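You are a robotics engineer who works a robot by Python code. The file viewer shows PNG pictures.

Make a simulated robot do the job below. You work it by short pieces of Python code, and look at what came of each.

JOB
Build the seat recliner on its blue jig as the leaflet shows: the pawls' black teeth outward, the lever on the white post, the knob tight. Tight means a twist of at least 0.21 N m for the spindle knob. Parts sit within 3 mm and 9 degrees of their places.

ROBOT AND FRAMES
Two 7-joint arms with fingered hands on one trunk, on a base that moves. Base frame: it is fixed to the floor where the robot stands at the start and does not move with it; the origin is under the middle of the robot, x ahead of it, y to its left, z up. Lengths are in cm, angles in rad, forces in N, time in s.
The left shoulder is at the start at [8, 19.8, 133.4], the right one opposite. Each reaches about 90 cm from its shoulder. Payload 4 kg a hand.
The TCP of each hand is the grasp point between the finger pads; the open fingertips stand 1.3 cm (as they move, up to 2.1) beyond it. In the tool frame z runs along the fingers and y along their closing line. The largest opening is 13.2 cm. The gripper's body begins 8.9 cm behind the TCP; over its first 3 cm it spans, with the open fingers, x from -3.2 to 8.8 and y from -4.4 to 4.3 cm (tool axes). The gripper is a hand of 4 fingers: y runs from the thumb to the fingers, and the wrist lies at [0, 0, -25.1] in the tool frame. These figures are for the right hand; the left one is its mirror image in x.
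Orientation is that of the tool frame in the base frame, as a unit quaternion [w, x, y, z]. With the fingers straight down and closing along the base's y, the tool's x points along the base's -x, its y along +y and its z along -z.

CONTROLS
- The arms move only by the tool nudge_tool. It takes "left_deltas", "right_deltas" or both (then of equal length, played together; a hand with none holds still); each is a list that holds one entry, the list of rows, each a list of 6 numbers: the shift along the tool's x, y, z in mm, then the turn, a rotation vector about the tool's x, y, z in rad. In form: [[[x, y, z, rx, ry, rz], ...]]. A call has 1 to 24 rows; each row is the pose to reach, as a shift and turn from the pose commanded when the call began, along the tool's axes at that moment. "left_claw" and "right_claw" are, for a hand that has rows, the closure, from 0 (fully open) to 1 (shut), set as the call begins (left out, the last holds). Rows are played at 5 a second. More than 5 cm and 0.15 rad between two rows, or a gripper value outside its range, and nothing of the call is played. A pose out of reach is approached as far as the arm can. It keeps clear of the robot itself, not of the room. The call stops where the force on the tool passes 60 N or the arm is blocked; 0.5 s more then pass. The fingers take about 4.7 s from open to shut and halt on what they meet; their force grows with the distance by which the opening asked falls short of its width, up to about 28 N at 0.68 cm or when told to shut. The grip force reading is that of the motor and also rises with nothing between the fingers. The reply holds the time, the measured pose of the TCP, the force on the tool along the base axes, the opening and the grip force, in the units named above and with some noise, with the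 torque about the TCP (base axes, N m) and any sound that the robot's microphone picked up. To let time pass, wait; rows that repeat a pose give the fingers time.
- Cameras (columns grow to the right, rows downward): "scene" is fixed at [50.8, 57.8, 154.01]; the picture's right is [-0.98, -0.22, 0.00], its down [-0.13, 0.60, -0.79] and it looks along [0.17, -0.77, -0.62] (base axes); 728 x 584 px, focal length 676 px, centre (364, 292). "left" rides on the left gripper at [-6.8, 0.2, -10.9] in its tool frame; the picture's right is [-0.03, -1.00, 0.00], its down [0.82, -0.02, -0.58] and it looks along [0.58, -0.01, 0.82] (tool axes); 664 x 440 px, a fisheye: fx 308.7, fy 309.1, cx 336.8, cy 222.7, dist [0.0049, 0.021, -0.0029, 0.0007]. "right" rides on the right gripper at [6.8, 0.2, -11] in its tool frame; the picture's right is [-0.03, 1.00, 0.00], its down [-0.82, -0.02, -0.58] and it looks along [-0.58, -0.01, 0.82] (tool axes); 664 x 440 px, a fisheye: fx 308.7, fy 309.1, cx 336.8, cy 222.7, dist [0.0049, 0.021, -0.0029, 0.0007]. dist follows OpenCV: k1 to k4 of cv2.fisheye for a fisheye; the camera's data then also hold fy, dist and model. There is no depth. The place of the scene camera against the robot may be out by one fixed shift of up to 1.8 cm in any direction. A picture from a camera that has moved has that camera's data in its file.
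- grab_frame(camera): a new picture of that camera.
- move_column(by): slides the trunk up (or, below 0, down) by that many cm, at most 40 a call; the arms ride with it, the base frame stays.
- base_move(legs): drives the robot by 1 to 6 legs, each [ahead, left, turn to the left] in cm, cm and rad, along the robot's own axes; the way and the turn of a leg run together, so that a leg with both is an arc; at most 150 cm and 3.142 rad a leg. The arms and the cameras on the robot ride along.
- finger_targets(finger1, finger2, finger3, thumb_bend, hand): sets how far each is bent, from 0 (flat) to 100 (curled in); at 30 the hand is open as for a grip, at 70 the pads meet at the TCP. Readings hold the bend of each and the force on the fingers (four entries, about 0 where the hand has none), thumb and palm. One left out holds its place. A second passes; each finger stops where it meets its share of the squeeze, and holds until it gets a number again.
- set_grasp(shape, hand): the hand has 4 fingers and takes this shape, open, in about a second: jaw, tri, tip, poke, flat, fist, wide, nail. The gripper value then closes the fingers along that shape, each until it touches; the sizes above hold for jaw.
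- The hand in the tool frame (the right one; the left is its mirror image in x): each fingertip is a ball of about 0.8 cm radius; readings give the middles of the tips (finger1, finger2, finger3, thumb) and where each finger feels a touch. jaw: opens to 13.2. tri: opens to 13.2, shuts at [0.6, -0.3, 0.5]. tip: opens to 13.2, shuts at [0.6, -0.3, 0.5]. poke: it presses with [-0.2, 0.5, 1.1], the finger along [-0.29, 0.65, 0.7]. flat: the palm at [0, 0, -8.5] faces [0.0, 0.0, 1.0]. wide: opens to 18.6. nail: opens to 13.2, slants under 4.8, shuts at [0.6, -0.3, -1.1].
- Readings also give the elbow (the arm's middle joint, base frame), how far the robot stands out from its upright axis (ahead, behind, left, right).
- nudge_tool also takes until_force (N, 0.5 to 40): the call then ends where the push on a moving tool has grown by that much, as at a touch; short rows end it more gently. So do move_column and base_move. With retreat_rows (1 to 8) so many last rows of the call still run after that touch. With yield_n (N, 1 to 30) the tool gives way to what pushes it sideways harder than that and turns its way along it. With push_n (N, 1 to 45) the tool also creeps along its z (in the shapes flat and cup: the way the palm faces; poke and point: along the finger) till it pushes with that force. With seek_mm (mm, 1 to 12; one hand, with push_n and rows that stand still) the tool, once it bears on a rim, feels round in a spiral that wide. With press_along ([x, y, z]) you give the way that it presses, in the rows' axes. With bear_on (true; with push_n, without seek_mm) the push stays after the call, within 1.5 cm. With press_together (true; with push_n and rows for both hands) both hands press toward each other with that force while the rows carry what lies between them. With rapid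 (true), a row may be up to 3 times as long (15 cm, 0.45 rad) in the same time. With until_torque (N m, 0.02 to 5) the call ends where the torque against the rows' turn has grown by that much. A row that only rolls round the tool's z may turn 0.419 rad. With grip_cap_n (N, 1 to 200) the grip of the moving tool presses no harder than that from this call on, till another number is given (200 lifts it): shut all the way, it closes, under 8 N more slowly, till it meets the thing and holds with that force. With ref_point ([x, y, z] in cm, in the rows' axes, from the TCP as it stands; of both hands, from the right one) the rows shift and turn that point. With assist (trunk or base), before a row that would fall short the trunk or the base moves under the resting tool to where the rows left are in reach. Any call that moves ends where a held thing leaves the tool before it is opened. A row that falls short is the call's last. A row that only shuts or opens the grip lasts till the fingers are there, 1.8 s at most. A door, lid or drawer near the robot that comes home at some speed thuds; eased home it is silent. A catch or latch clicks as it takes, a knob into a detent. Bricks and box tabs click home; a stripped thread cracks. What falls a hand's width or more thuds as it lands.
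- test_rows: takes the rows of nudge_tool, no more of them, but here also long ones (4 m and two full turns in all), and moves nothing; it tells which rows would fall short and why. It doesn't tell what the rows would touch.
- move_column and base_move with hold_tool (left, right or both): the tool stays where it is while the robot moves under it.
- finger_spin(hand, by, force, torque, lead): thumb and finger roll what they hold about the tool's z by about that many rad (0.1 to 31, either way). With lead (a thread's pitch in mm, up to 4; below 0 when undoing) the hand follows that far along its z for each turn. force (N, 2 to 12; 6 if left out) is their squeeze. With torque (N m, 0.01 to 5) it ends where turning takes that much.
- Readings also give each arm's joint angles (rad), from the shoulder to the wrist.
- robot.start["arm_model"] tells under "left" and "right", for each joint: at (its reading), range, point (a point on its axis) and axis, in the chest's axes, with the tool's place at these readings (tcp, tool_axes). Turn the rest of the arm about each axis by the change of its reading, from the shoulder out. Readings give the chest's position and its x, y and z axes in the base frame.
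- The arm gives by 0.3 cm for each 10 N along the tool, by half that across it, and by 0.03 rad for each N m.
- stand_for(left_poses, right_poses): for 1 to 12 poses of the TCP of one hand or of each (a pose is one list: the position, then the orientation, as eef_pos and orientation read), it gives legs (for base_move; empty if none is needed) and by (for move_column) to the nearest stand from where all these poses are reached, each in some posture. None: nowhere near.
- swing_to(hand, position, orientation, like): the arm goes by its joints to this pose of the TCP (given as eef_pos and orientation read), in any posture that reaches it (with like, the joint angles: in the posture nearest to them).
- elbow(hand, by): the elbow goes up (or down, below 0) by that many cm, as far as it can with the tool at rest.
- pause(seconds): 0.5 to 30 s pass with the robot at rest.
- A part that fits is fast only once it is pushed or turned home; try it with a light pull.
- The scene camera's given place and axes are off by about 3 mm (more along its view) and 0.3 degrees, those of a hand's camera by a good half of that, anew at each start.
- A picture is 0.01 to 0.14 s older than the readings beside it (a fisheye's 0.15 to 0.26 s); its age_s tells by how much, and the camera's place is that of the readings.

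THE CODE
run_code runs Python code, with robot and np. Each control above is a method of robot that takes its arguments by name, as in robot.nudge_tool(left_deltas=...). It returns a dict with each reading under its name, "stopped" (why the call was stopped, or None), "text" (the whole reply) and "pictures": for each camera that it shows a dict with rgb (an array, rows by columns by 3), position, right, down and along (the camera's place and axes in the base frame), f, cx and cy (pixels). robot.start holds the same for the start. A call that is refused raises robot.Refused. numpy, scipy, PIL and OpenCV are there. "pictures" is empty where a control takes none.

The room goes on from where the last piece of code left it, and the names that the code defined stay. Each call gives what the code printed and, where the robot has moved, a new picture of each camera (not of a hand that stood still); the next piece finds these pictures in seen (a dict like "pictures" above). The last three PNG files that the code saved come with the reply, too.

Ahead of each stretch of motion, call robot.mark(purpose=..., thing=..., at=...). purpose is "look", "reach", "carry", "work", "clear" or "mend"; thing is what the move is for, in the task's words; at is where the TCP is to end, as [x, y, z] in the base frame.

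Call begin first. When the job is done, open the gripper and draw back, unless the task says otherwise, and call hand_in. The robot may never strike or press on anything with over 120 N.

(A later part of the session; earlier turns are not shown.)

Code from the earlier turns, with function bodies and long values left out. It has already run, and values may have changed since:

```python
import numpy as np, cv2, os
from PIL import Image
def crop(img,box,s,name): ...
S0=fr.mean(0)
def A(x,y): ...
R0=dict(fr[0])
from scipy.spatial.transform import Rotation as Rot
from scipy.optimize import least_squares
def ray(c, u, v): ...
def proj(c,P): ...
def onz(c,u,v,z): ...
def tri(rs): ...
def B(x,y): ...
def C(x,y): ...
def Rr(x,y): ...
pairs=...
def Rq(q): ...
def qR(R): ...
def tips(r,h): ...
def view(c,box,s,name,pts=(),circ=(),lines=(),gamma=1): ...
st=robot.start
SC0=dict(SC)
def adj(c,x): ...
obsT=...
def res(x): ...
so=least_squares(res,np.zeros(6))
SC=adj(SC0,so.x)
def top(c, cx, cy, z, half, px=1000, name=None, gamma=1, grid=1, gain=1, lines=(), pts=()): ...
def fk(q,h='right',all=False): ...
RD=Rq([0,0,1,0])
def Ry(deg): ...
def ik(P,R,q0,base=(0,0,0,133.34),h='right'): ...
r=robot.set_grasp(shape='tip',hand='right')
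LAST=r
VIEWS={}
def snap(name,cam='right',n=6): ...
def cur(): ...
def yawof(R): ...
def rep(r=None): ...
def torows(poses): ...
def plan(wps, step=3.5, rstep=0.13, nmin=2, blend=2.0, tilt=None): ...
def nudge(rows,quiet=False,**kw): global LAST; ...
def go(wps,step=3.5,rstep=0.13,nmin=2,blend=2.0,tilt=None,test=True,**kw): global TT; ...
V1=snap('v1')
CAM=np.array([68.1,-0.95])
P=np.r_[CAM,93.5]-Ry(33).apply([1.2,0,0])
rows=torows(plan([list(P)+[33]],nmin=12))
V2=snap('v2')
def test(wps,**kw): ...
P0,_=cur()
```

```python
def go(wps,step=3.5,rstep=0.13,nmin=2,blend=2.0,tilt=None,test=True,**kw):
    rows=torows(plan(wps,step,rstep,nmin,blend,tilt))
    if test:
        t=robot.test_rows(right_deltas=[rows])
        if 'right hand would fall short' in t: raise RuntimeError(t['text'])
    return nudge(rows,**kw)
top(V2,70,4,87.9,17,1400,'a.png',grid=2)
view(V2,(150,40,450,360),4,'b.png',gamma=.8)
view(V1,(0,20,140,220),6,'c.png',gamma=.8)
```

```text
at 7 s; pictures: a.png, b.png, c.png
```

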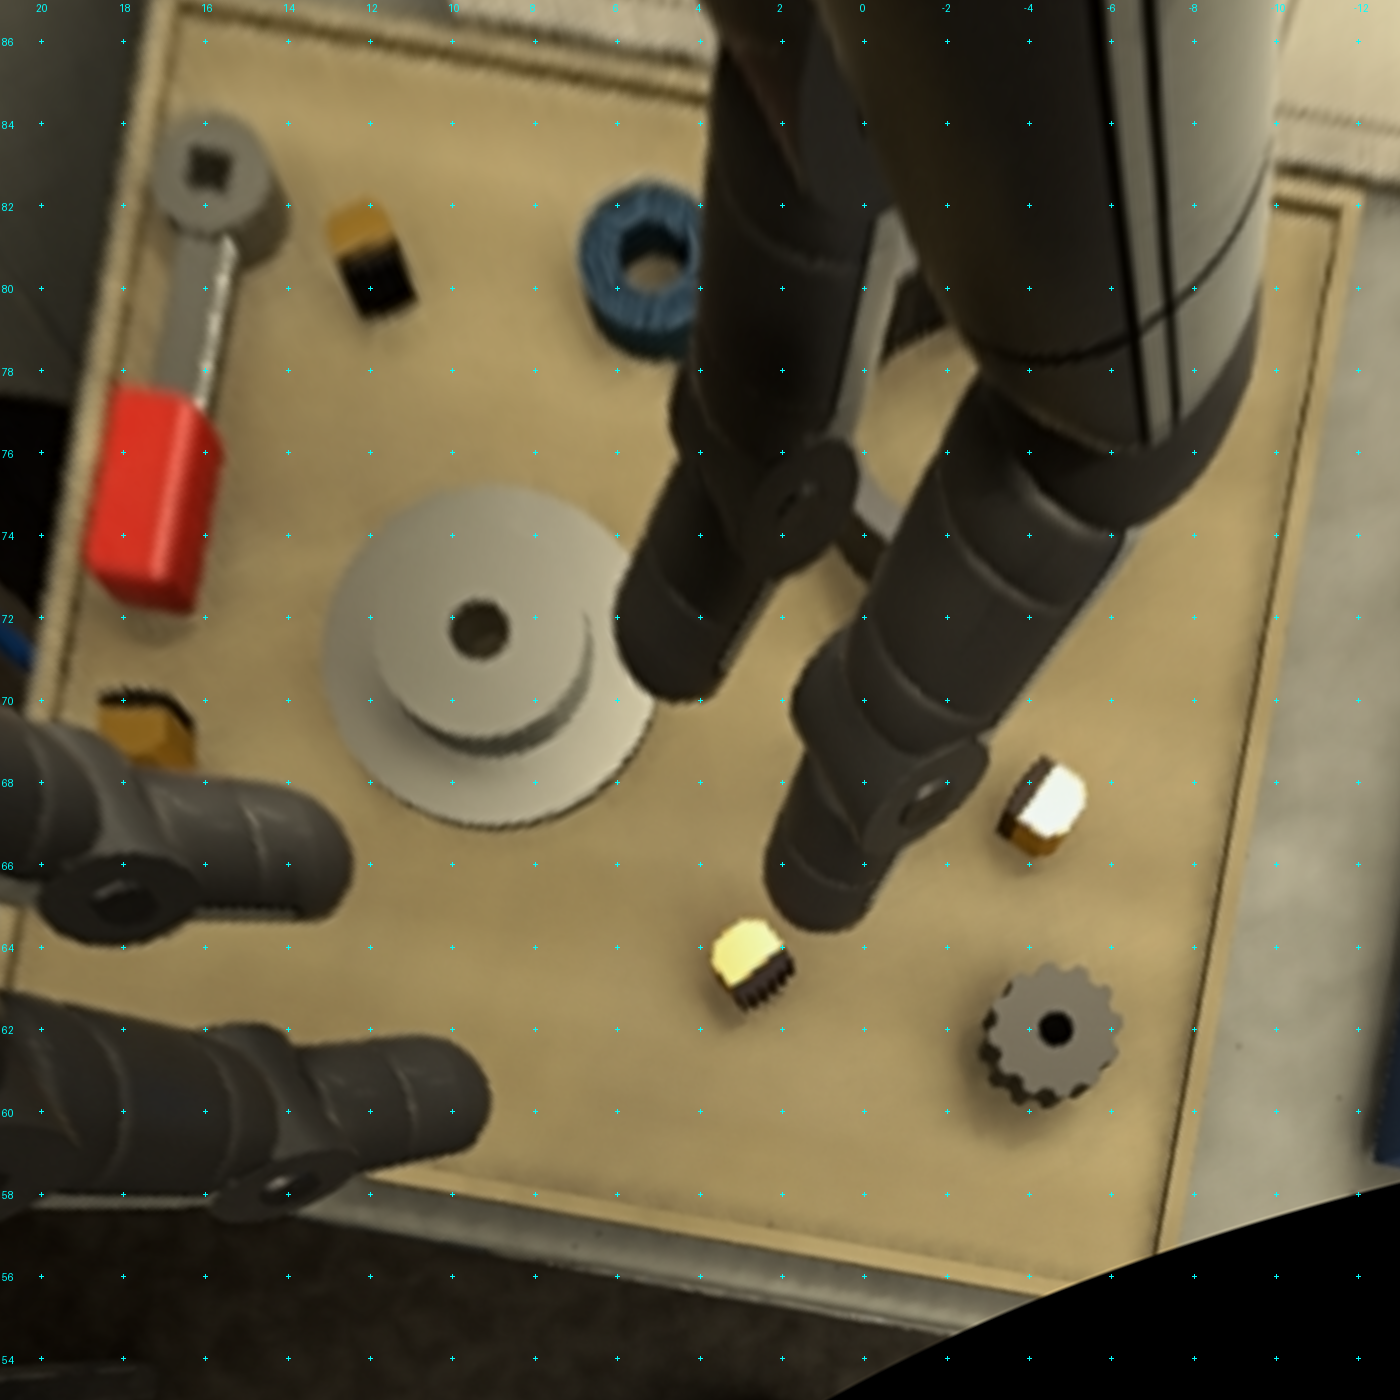

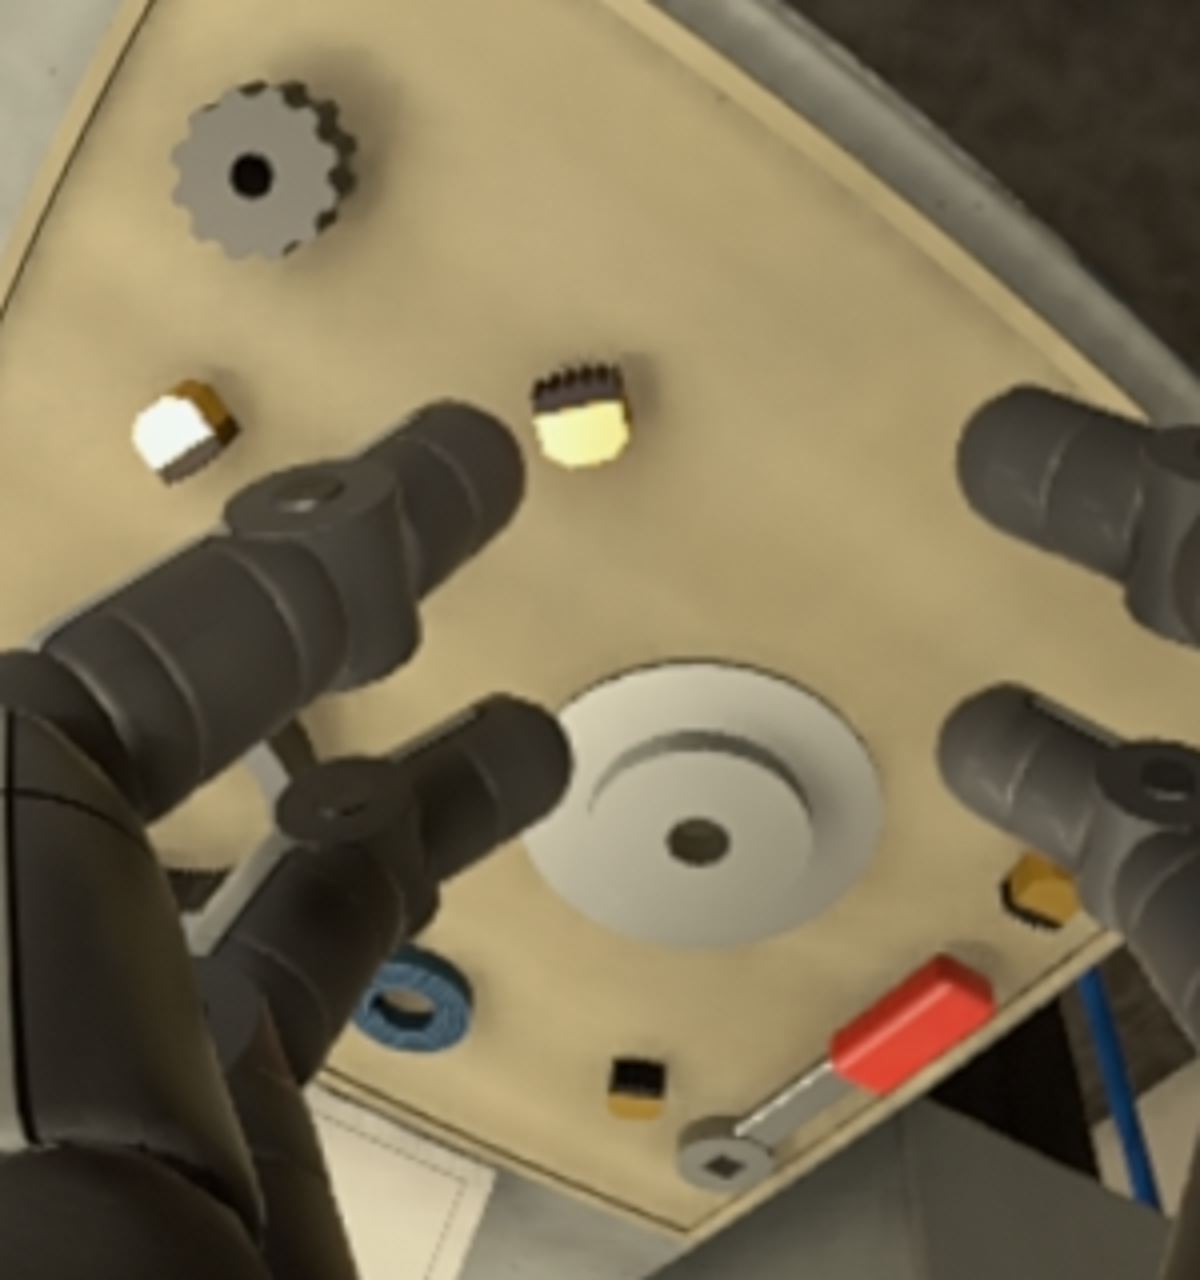

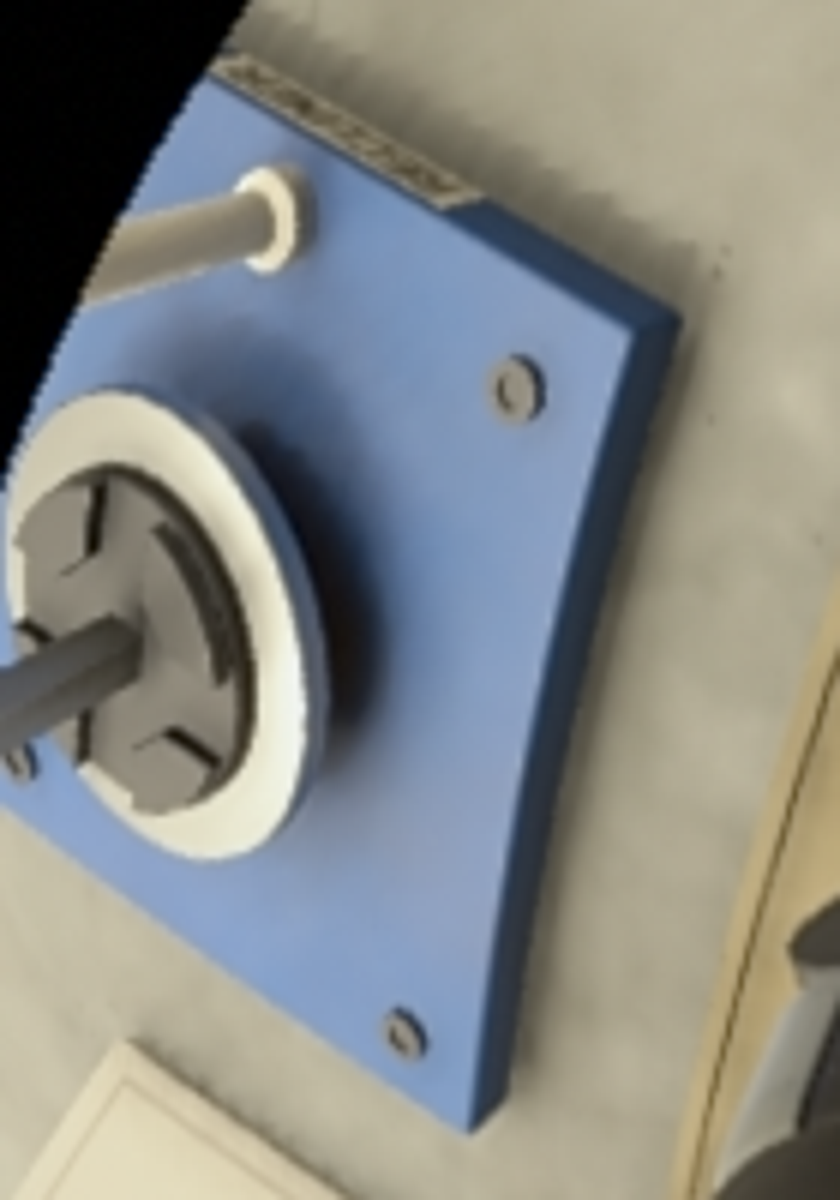

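```python
from scipy import ndimage as ndi
def toparr(c,cx,cy,z,half,px):
    s=px/(2*half);ii=(np.arange(px)+.5)/s-half
    Y,X=np.meshgrid(cy-ii,cx-ii)
    uv=proj(c,np.stack([X,Y,np.full_like(X,z)],-1)).astype(np.float32)-0.5
    return cv2.remap(np.asarray(c['rgb']).astype(np.float32),uv[...,0],uv[...,1],cv2.INTER_CUBIC),X,Y
def blob(c,P,half=1.0,ch=(1,1,1),sign=-1):
    P=np.array(P,float)
    for it in range(3):
        img,X,Y=toparr(c,P[0],P[1],P[2],half,160);g=sign*(img@np.array(ch,float))
        rr=np.hypot(X-P[0],Y-P[1])
        gs=ndi.gaussian_filter(g,8);gs[rr>half*.7]=-1e9;k=np.unravel_index(gs.argmax(),g.shape)
        thr=(gs[k]+np.percentile(g,35))/2
        lab,n=ndi.label(g>thr);m=ndi.binary_fill_holes(lab==lab[k])
        P=np.array([X[m].mean(),Y[m].mean(),P[2]])
    return proj(c,P),P,m.sum()*(2*half/160)**2
VIEWS['sc']=dict(SC)
OBS={}
def add(n,v,uv):OBS.setdefault(n,{})[v]=np.array(uv,float)
for n,P,vs,ch,sg in [('knob',(61.7,-4.5,88.5),['sc','r0','v1','v2'],(1,1,1),-1),('cover',(71.6,9.1,87.8),['sc','v1','v2'],(1,1,1),-1),('lever',(82.8,15.8,87.9),['sc','v1','v2'],(1,1,1),-1),('cam',(68.1,-.8,87.9),['sc','v1'],(1,1,1),-1),('scrL',(60.3,-15.9,88.1),['sc','r0','v1','v2'],(0,0,1),-1),('scrFL',(75,-18.4,88.1),['sc','v1','v2'],(0,0,1),-1),('scrR',(58.1,-28.5,88.1),['sc','r0'],(0,0,1),-1),('scrFR',(72.7,-31.1,88.1),['sc'],(0,0,1),-1)]:
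    for v in vs:
        uv,Q,a=blob(VIEWS[v],P,1.1,ch,sg);add(n,v,uv);print(n,v,Q,round(a,2))
for k in('post','cornL','cornR'):add(k,'sc',pairs[k][0]);add(k,'r0',pairs[k][1])
add('cornL','v1',(636/6,20+336/6))
def hadj(c,x):
    c=dict(c);R=c['R'];dR=R*Rot.from_rotvec(x[3:6])*R.inv();c['position']=c['position']+R.apply(x[:3])
    for k in('right','down','along'):c[k]=dR.apply(c[k])
    return c
XS=so.x.copy();XH=np.zeros(6);PT={}
def cam(v,xs=None,xh=None):
    c=VIEWS[v]
    if c.get('model')=='fisheye':return hadj(c,XH if xh is None else xh)
    d=adj(SC0,XS if xs is None else xs);d['rgb']=c['rgb'];return d
TIPOBS=[]
def BA(show=True):
    global XS,XH
    names=[n for n in OBS if len(OBS[n])>1]
    X0=np.array([tri([ray(cam(v),*uv) for v,uv in OBS[n].items()])[0] for n in names])
    vs=set(v for n in names for v in OBS[n])|{'sc'}
    def f(x):
        cs={v:cam(v,x[:6],x[6:12]) for v in vs};X=x[12:].reshape(-1,3);r=[]
        for n,P in zip(names,X):
            for v,uv in OBS[n].items():r+=list((proj(cs[v],P)-uv)/(0.5 if cs[v].get('model') else .3))
        for P,uv in obsT:r+=list((proj(cs['sc'],P)-uv)/2.0)
        return np.r_[r,x[:3]/1.2,x[3:6]/.005,x[6:9]/.17,x[9:12]/.003]
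    s=least_squares(f,np.r_[XS,XH,X0.ravel()],loss='soft_l1');XS=s.x[:6];XH=s.x[6:12]
    sd=np.sqrt(np.diag(np.linalg.inv(s.jac.T@s.jac)))
    print('XS',XS,'XH',XH[:3],XH[3:]*1000,'sd',sd[6:9],sd[9:12]*1000)
    for i,(n,P) in enumerate(zip(names,s.x[12:].reshape(-1,3))):
        PT[n]=P
        if show:print(n,P,sd[12+3*i:15+3*i].round(2),{v:tuple((proj(cam(v),P)-uv).round(1).tolist()) for v,uv in OBS[n].items()})
BA()
```

```text
knob sc [61.559 -5.022 88.5  ] 0.42
knob r0 [61.812 -4.543 88.5  ] 0.47
knob v1 [61.858 -4.465 88.5  ] 0.48
knob v2 [61.811 -4.475 88.5  ] 0.52
cover sc [71.494  8.807 87.8  ] 1.53
cover v1 [71.799  9.452 87.8  ] 1.58
cover v2 [71.777  9.397 87.8  ] 1.61
lever sc [82.751 15.682 87.9  ] 0.88
lever v1 [82.852 16.086 87.9  ] 0.87
lever v2 [82.881 15.924 87.9  ] 0.9
cam sc [68.082 -0.903 87.9  ] 0.87
cam v1 [68.343 -0.388 87.9  ] 0.94
scrL sc [ 60.305 -15.824  88.1  ] 1.25
scrL r0 [ 60.078 -15.895  88.1  ] 1.26
scrL v1 [ 60.489 -15.354  88.1  ] 1.07
scrL v2 [ 60.533 -15.366  88.1  ] 1.17
scrFL sc [ 74.883 -18.358  88.1  ] 1.24
scrFL v1 [ 75.034 -17.898  88.1  ] 1.18
scrFL v2 [ 74.98  -17.945  88.1  ] 1.06
scrR sc [ 58.067 -28.459  88.1  ] 1.27
scrR r0 [ 57.839 -28.451  88.1  ] 1.05
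scrFR sc [ 72.633 -30.996  88.1  ] 1.3
XS [ 0.391 -0.373 -1.356  0.004  0.001  0.005] XH [ 0.188 -0.185 -0.289] [-0.337  2.647  3.022] sd [0.162 0.209 0.257] [2.014 2.55  2.458]
knob [61.721 -4.808 88.667] [0.17 0.22 0.27] {'sc': (0.1, 0.1), 'r0': (-0.1, 0.2), 'v1': (0.2, -0.1), 'v2': (-0.1, 0.2)}
cover [71.685  9.083 88.022] [0.22 0.21 0.3 ] {'sc': (-0.0, 0.0), 'v1': (-0.2, 0.0), 'v2': (0.1, 0.0)}
lever [83.134 15.771 87.823] [0.3  0.23 0.32] {'sc': (-0.0, 0.0), 'v1': (-0.3, 0.0), 'v2': (0.3, -0.1)}
cam [68.302 -0.762 87.992] [0.21 0.24 0.31] {'sc': (0.0, 0.0), 'v1': (-0.0, 0.0)}
scrL [ 60.536 -16.139  87.813] [0.18 0.24 0.28] {'sc': (0.1, 0.1), 'r0': (0.1, -0.1), 'v1': (-0.0, -0.2), 'v2': (-0.3, 0.3)}
scrFL [ 75.286 -18.719  87.848] [0.28 0.33 0.36] {'sc': (0.0, -0.1), 'v1': (-0.0, -0.3), 'v2': (0.2, 0.2)}
scrR [ 58.319 -29.018  87.731] [0.2  0.28 0.3 ] {'sc': (-0.0, -0.1), 'r0': (0.1, -0.1)}
post [ 58.943 -22.502  93.488] [0.19 0.26 0.27] {'sc': (0.0, 0.0), 'r0': (-0.0, 0.1)}
cornL [ 58.971 -13.945  87.606] [0.18 0.24 0.28] {'sc': (-0.3, -0.0), 'r0': (0.2, 0.0), 'v1': (-0.1, -0.9)}
cornR [ 56.047 -30.526  87.522] [0.2  0.28 0.31] {'sc': (0.0, 0.1), 'r0': (-0.1, 0.1)}
at 7 s; pictures: none, as the robot has not moved
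```

```python
def toolcam(c):
    d=dict(c);Ri=c['R'].inv();d['position']=Ri.apply(c['position']-c['tcp'])
    for k in('right','down','along'):d[k]=Ri.apply(c[k])
    return d
tc=toolcam(V2);print(tc['position'])
for uv in [(457,156),(518,201),(226,163)]:
    o,d=ray(tc,*uv);print(o+d*(2.8-o[0])/d[0])
T2=V2['tcp']+V2['R'].apply(V2['tips'])
a=view(V2,(220,120,460,260),6,'a.png',T2,[(t,.8) for t in T2],gamma=.6)
b=view(cam('v2'),(220,120,460,260),6,'a.png',T2,[(t,.8) for t in T2],gamma=.6)
def stack(ims,name,vert=False):
    im=Image.fromarray((np.vstack if vert else np.hstack)([np.array(i) for i in ims]));im.save(name);return im
stack([a,b],'a.png',True)
def circ(cx,cy,z,r,n=72):
    t=np.linspace(0,2*np.pi,n+1);return np.stack([cx+r*np.cos(t),cy+r*np.sin(t),np.full_like(t,z)],1)
view(cam('s2'),(345,340,445,420),10,'b.png',T2,[(t,.8) for t in T2],gamma=.7)
top(cam('sc'),73,0,88.0,12,1400,'c.png')
```

```text
[  6.59    0.195 -10.822]
[ 2.8    4.021 -1.824]
[ 2.8    4.816 -4.659]
[ 2.8   -3.524 -1.967]
at 7 s; pictures: a.png, b.png, c.png
```

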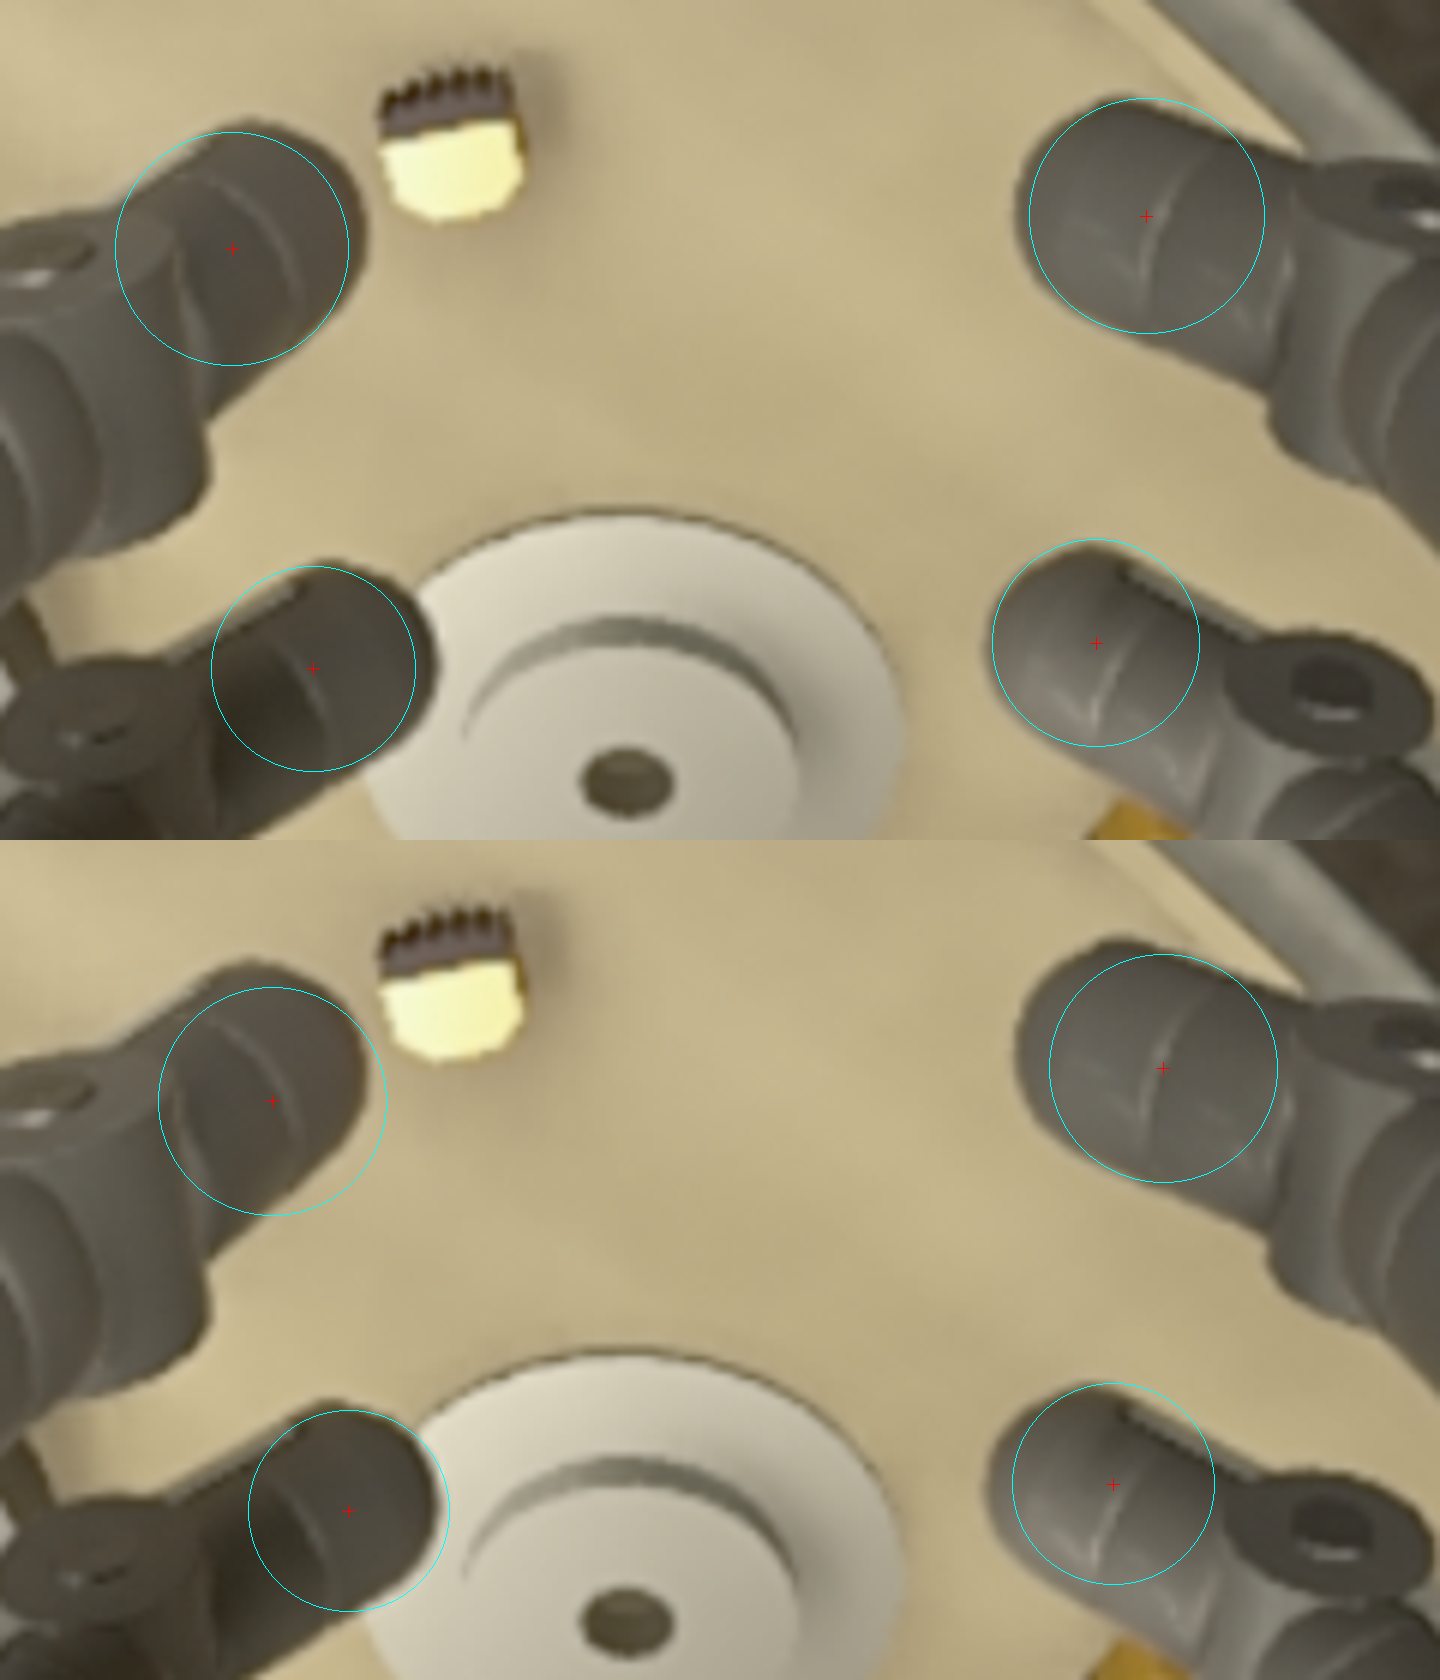

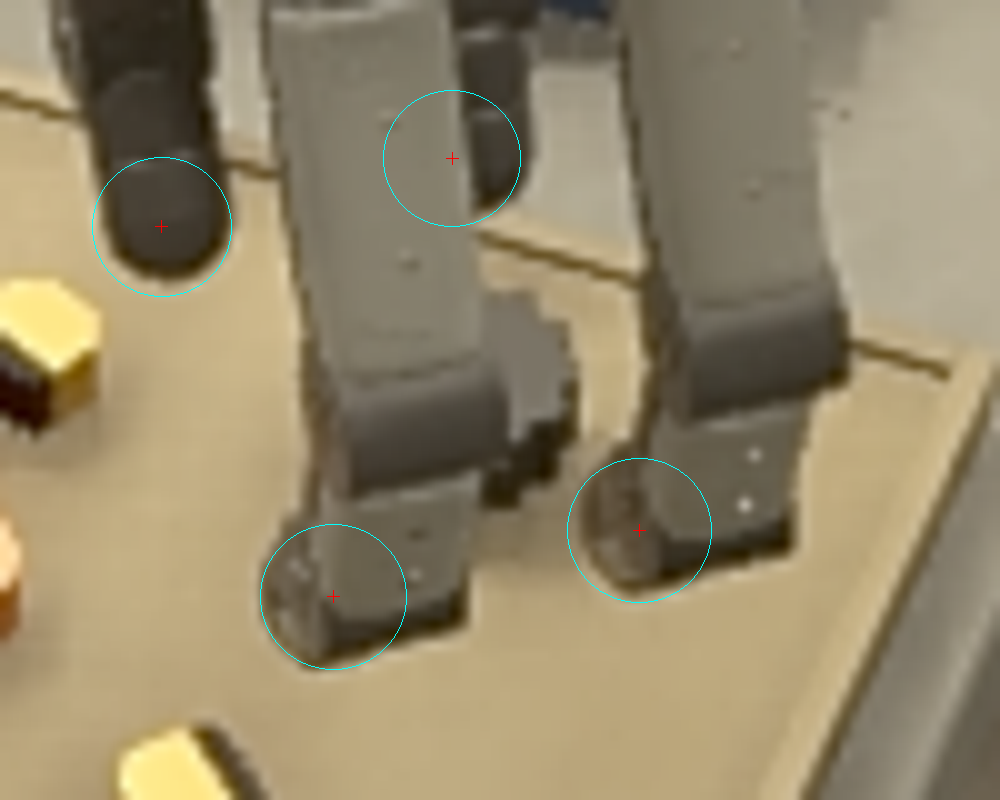

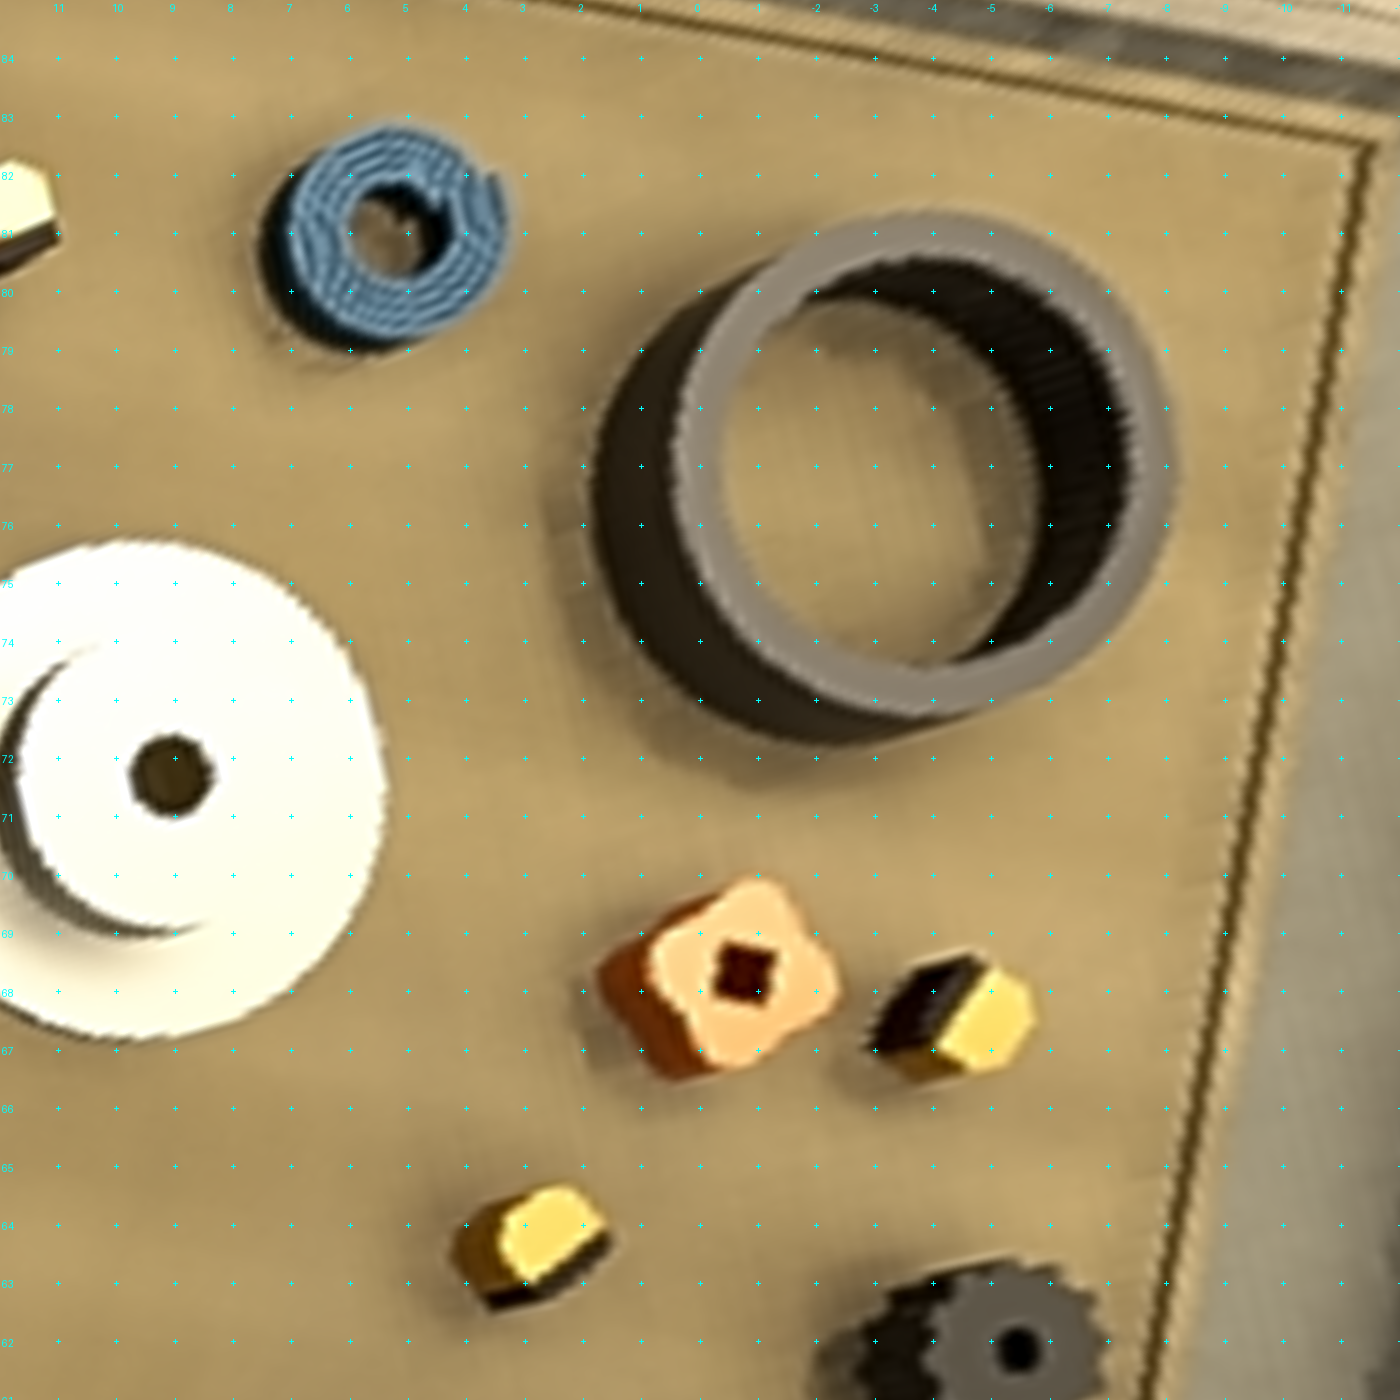

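```python
def rel(c,P,R):
    Ri=R.inv();return Ri.apply(c['position']-P),Ri.apply(c['along']),Ri.apply(c['right'])
print(rel(st['pictures']['right'],np.array(st['right_eef_pos']),Rq(st['right_orientation'])))
print(rel(R0,R0['tcp'],R0['R']));print(rel(V1,V1['tcp'],V1['R']))
print(LAST['pictures'].keys())
if 'right' in LAST['pictures']:print(rel(LAST['pictures']['right'],*cur()))
print(rel(V2,*cur()))
for i in range(3):
    g=robot.grab_frame(camera='right');print(g['text'],g['pictures']['right']['position'],g['pictures']['right']['along'],g['pictures']['right']['age_s'])
```

```text
(array([  6.72,   0.25, -10.95]), array([-0.577, -0.015,  0.817]), array([-0.025,  1.   ,  0.001]))
(array([  6.72,   0.25, -10.95]), array([-0.577, -0.015,  0.817]), array([-0.025,  1.   ,  0.001]))
(array([  6.818,   0.303, -10.937]), array([-0.577, -0.013,  0.816]), array([-0.024,  1.   , -0.001]))
dict_keys([])
(array([  6.59 ,   0.195, -10.822]), array([-0.577, -0.017,  0.817]), array([-0.028,  1.   ,  0.001]))
taken [ 55.05   1.47 109.33] [ 0.508  0.28  -0.815] 0.225
taken [ 55.05   1.47 109.33] [ 0.508  0.28  -0.815] 0.225
taken [ 55.05   1.47 109.33] [ 0.508  0.28  -0.815] 0.225
at 7 s; pictures: none, as the robot has not moved
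```

```python
def fingers(**kw):
    global LAST
    LAST=robot.finger_targets(hand='right',**kw);rep();return LAST
def tcpfor(x,y,z,yaw,off=(1.78,0)):
    P=np.array([x,y,z])-Ry(yaw).apply([off[0],off[1],0]);return [float(v) for v in P]+[float(yaw)]
def state(name):
    c=snap(name);print(name,'cam rel',rel(c,*cur())[0]);return c
w=tcpfor(68.3,-.55,91.3,34.5)
robot.mark(purpose='reach',thing='cam',at=w[:2]+[88.2])
go([w],step=3)
fingers(finger1=58,thumb_bend=58,finger2=69,finger3=69)
V3=state('v3');S3=snap('s3','scene')
top(V3,69,0,88,5,1000,'a.png')
```

```text
t 8.7 stop: None | pos [69.63, 0.12, 91.12] yaw 34.6 z [-0.005 -0.004 -1.   ] F [0.4, 0.8, 0.2] M [0.03, -0.05, 0.0] w 4.56 g 0.1
   tips [[1.78, 3.03, 0.5], [-1.74, 2.98, 0.49], [-1.82, -3.06, 0.49], [1.73, -3.12, 0.46]] ff [0.1, 0.0, 0.1, 0.0, 0.0, 0.0] q [0.311, -0.333, 1.054, 1.148, 2.234, 2.391, 0.241]
   >> right joints allow a turn about the tool's z of: [3.142, -3.491]
t 9.7 stop: None | pos [69.59, 0.11, 91.12] yaw 34.6 z [-0.003 -0.003 -1.   ] F [-0.2, 0.1, 0.1] M [0.01, -0.01, -0.01] w 4.41 g 0.0
   tips [[1.78, 3.03, 0.5], [-1.79, 0.98, 0.64], [-1.82, -1.03, 0.61], [1.85, -3.03, 0.51]] ff [0.0, 0.0, 0.0, 0.0, 0.0, 0.1] q [0.311, -0.335, 1.054, 1.152, 2.236, 2.389, 0.243]
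   >> left_mean force: [0.23, -0.31, 0.2]
   >> right_mean force: [-0.17, 0.29, -0.05]
v3 cam rel [  6.608   0.199 -11.001]
at 10 s; pictures: scene, right, a.png
```

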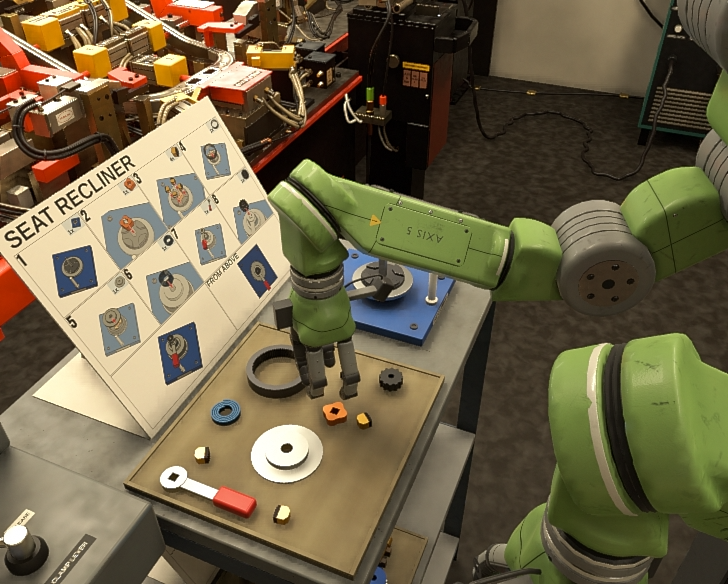

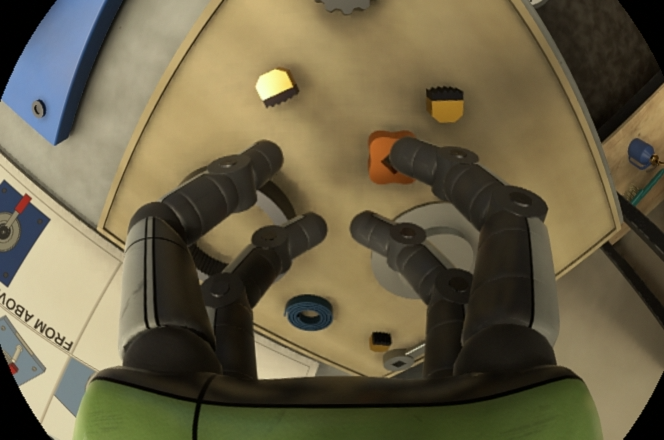

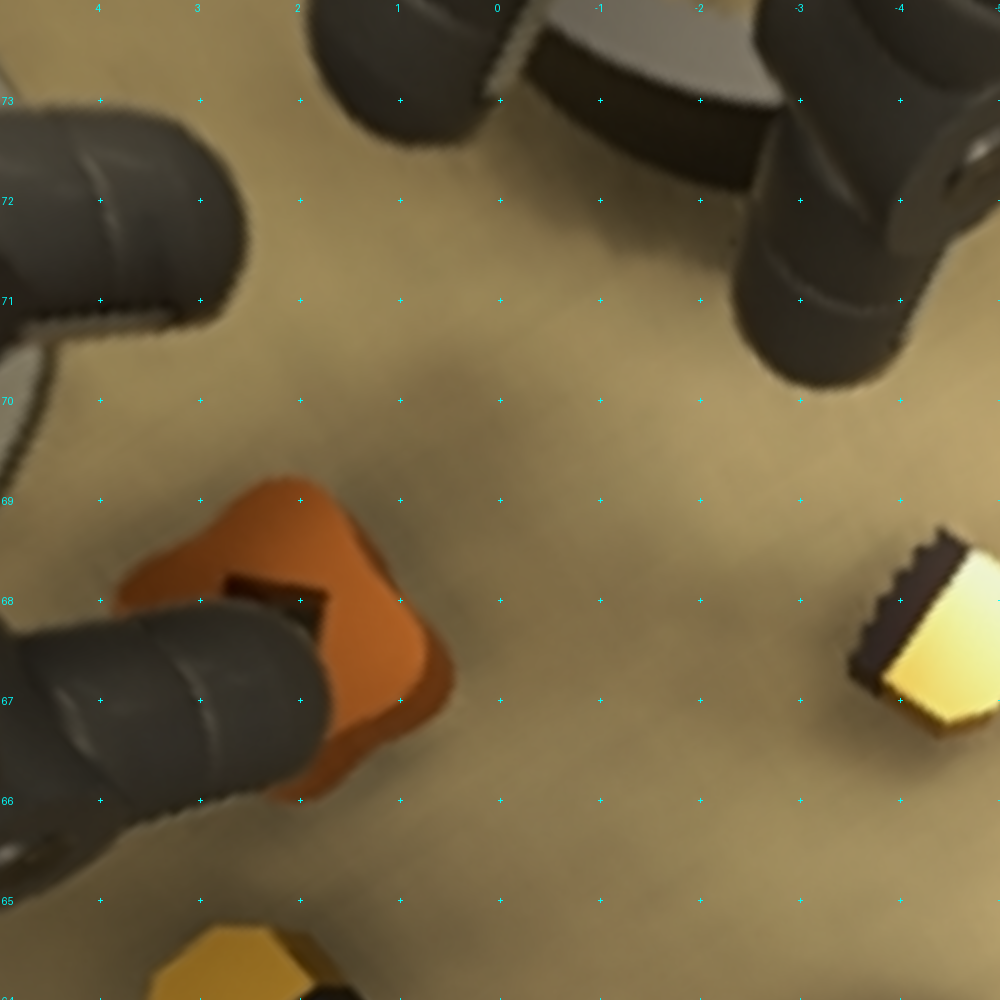

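```python
print(LAST['chest position'],LAST['robot x, y, heading'],LAST['left_eef_pos'])
d=np.abs(S3['rgb']-S0).sum(2);crop(np.dstack([d.clip(0,255)]*3),(120,300,450,560),3,'c.png')
a=top(cam('s3'),67.7,2.3,88.0,2.5,700);b=top(V3,67.7,2.3,88.0,2.5,700);stack([a,b],'a.png')
print(blob(cam('s3'),(67.7,2.3,88),1.0))
ims=[]
for x,y in[(67.6,-4.5),(63.7,2.6)]:
    ims.append(stack([top(c,x,y,88.0,1.5,480,grid=.5) for c in(V2,V3,cam('sc'))],'b.png'))
stack(ims,'b.png',True)
```

```text
[15.54, 6.92, 137.02] [15.21, 7.19, 0.485] [43.15, 34.29, 102.64]
(array([334.893, 411.   ]), array([67.584,  2.136, 88.   ]), np.float64(0.9145312500000001))
at 10 s; pictures: c.png, a.png, b.png
```

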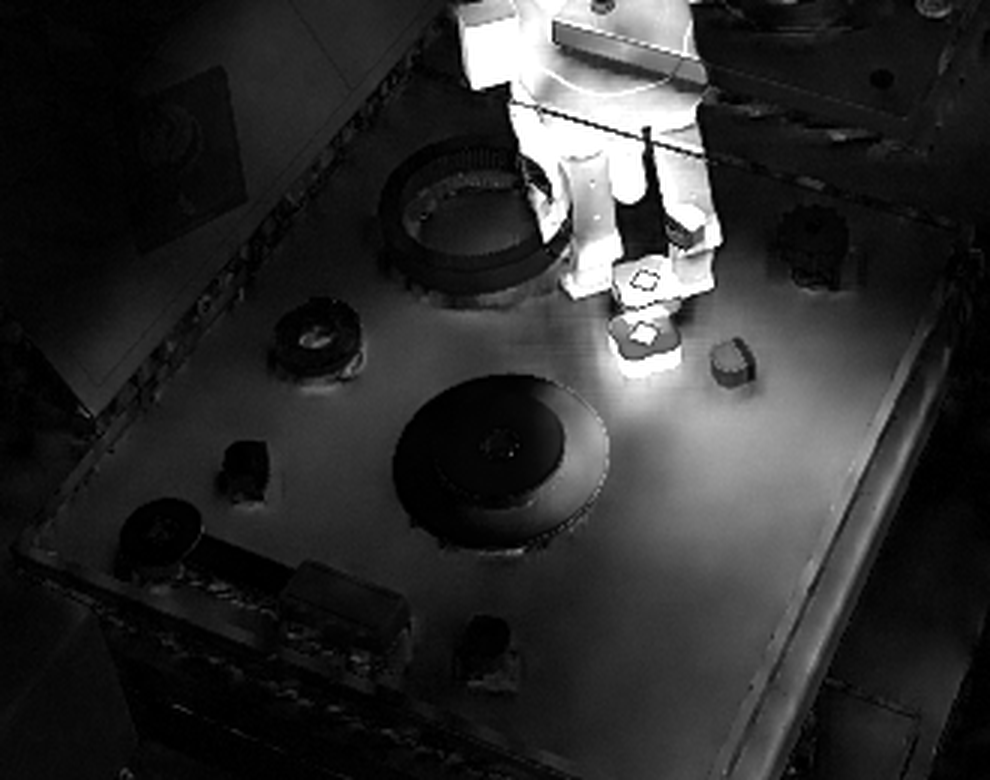

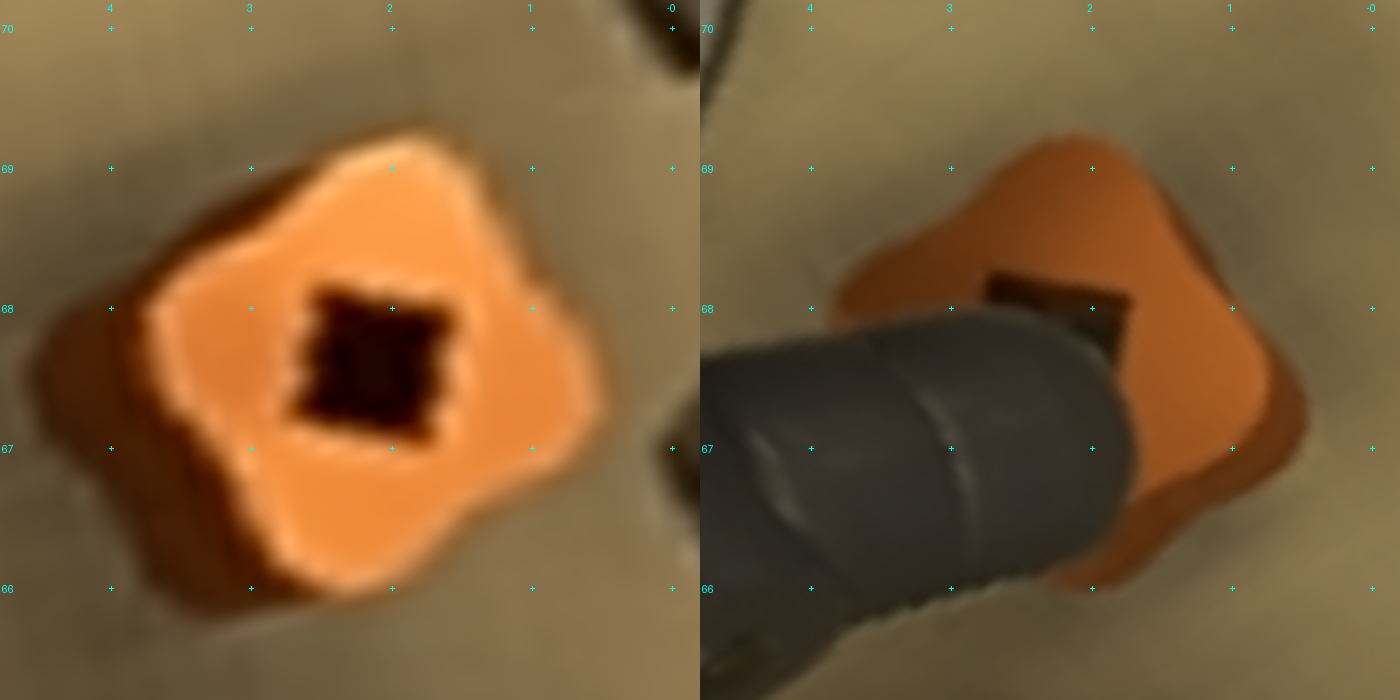

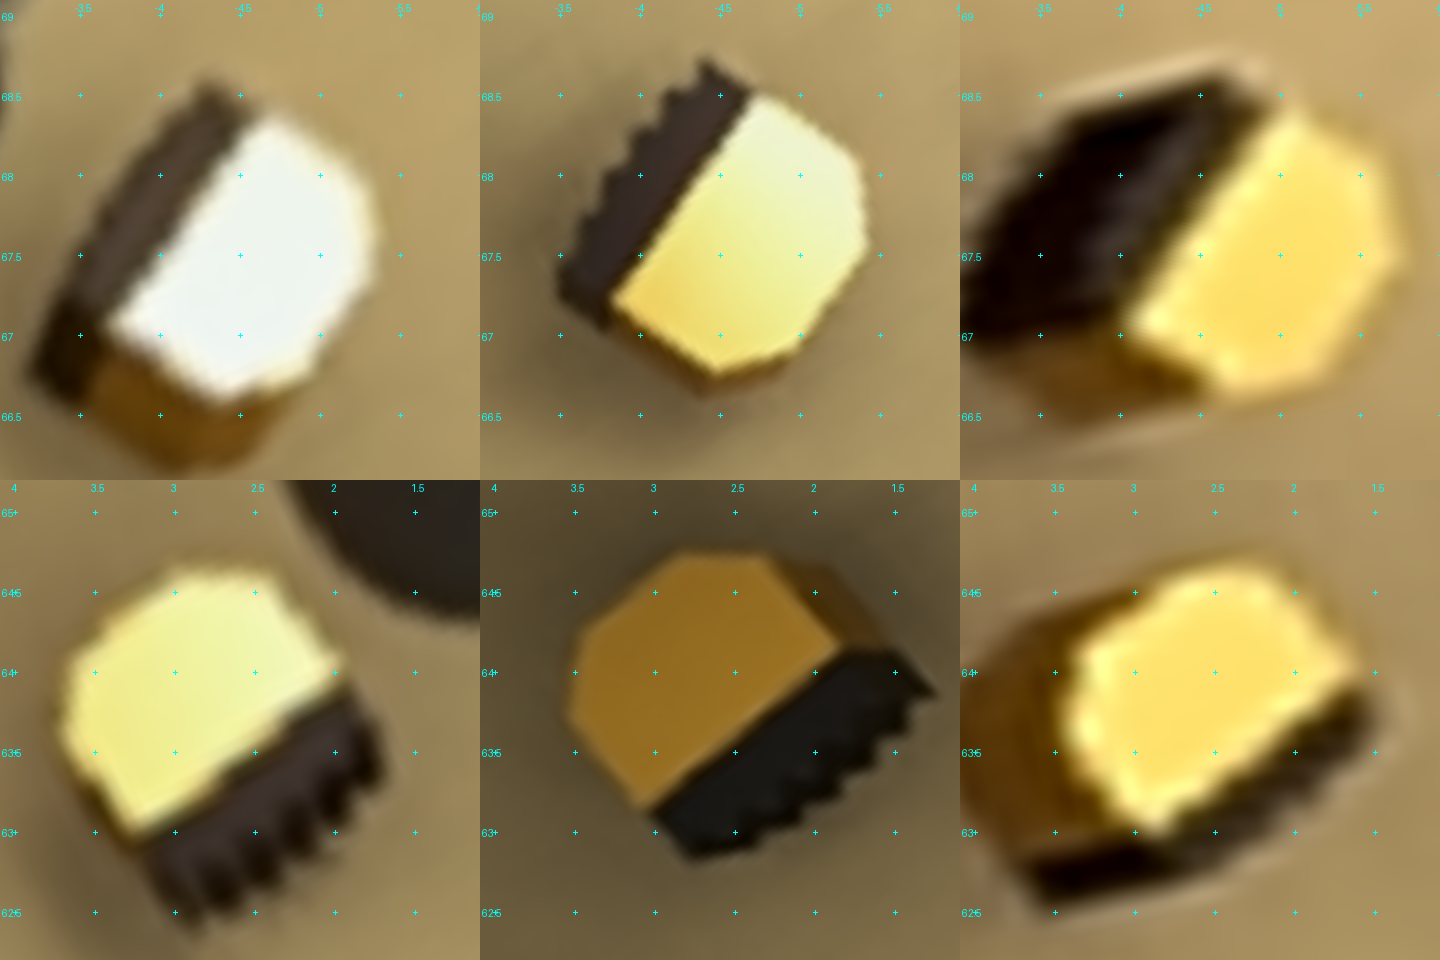

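```python
w=tcpfor(67.66,2.28,88.8,35.5)
robot.mark(purpose='reach',thing='cam',at=w[:2]+[88.2])
fingers(finger2=75,finger3=64)
go([w[:2]+[90.6,35.5],w],step=1.2,blend=.8)
V4=state('v4');S4=snap('s4','scene')
def tipsw(c): return c['tcp']+c['R'].apply(c['tips'])
top(V4,68.5,2.3,88,4,1000,'a.png',pts=tipsw(V4));print(tipsw(V4));print(blob(V4,(67.7,2.3,88),1.0))
```

```text
t 10.5 stop: None | pos [69.6, 0.12, 91.11] yaw 34.6 z [-0.003 -0.003 -1.   ] F [-1.0, -0.9, -0.1] M [0.01, -0.03, 0.03] w 4.4 g 0.1
   tips [[1.78, 3.03, 0.5], [-1.79, 0.03, -0.11], [-1.8, -1.73, 0.49], [1.85, -3.03, 0.51]] ff [0.0, 0.1, 0.0, 0.1, 0.0, 0.1] q [0.311, -0.335, 1.054, 1.152, 2.236, 2.389, 0.243]
   >> left_mean force: [0.16, -0.06, 0.09]
   >> right_mean force: [-0.02, 0.04, -0.05]
t 12.2 stop: None | pos [69.18, 3.26, 88.91] yaw 35.5 z [ 0.002 -0.006 -1.   ] F [-1.5, 0.2, -1.0] M [-0.01, 0.03, 0.03] w 4.4 g 0.1
   tips [[1.78, 3.03, 0.5], [-1.79, 0.03, -0.11], [-1.8, -1.73, 0.49], [1.85, -3.03, 0.51]] ff [0.0, 0.0, 0.0, 0.0, 0.0, 0.0] q [0.227, -0.297, 0.953, 1.171, 2.293, 2.304, 0.37]
   >> right joints allow a turn about the tool's z of: [2.793, -3.491]
v4 cam rel [  6.545   0.248 -10.8  ]
[[65.972  4.689 88.396]
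 [70.619  4.325 89.017]
 [71.651  2.895 88.427]
 [69.436 -0.284 88.421]]
(array([339.21 , 152.235]), array([67.628,  2.436, 88.   ]), np.float64(1.0329687500000002))
at 12 s; pictures: scene, right, a.png
```

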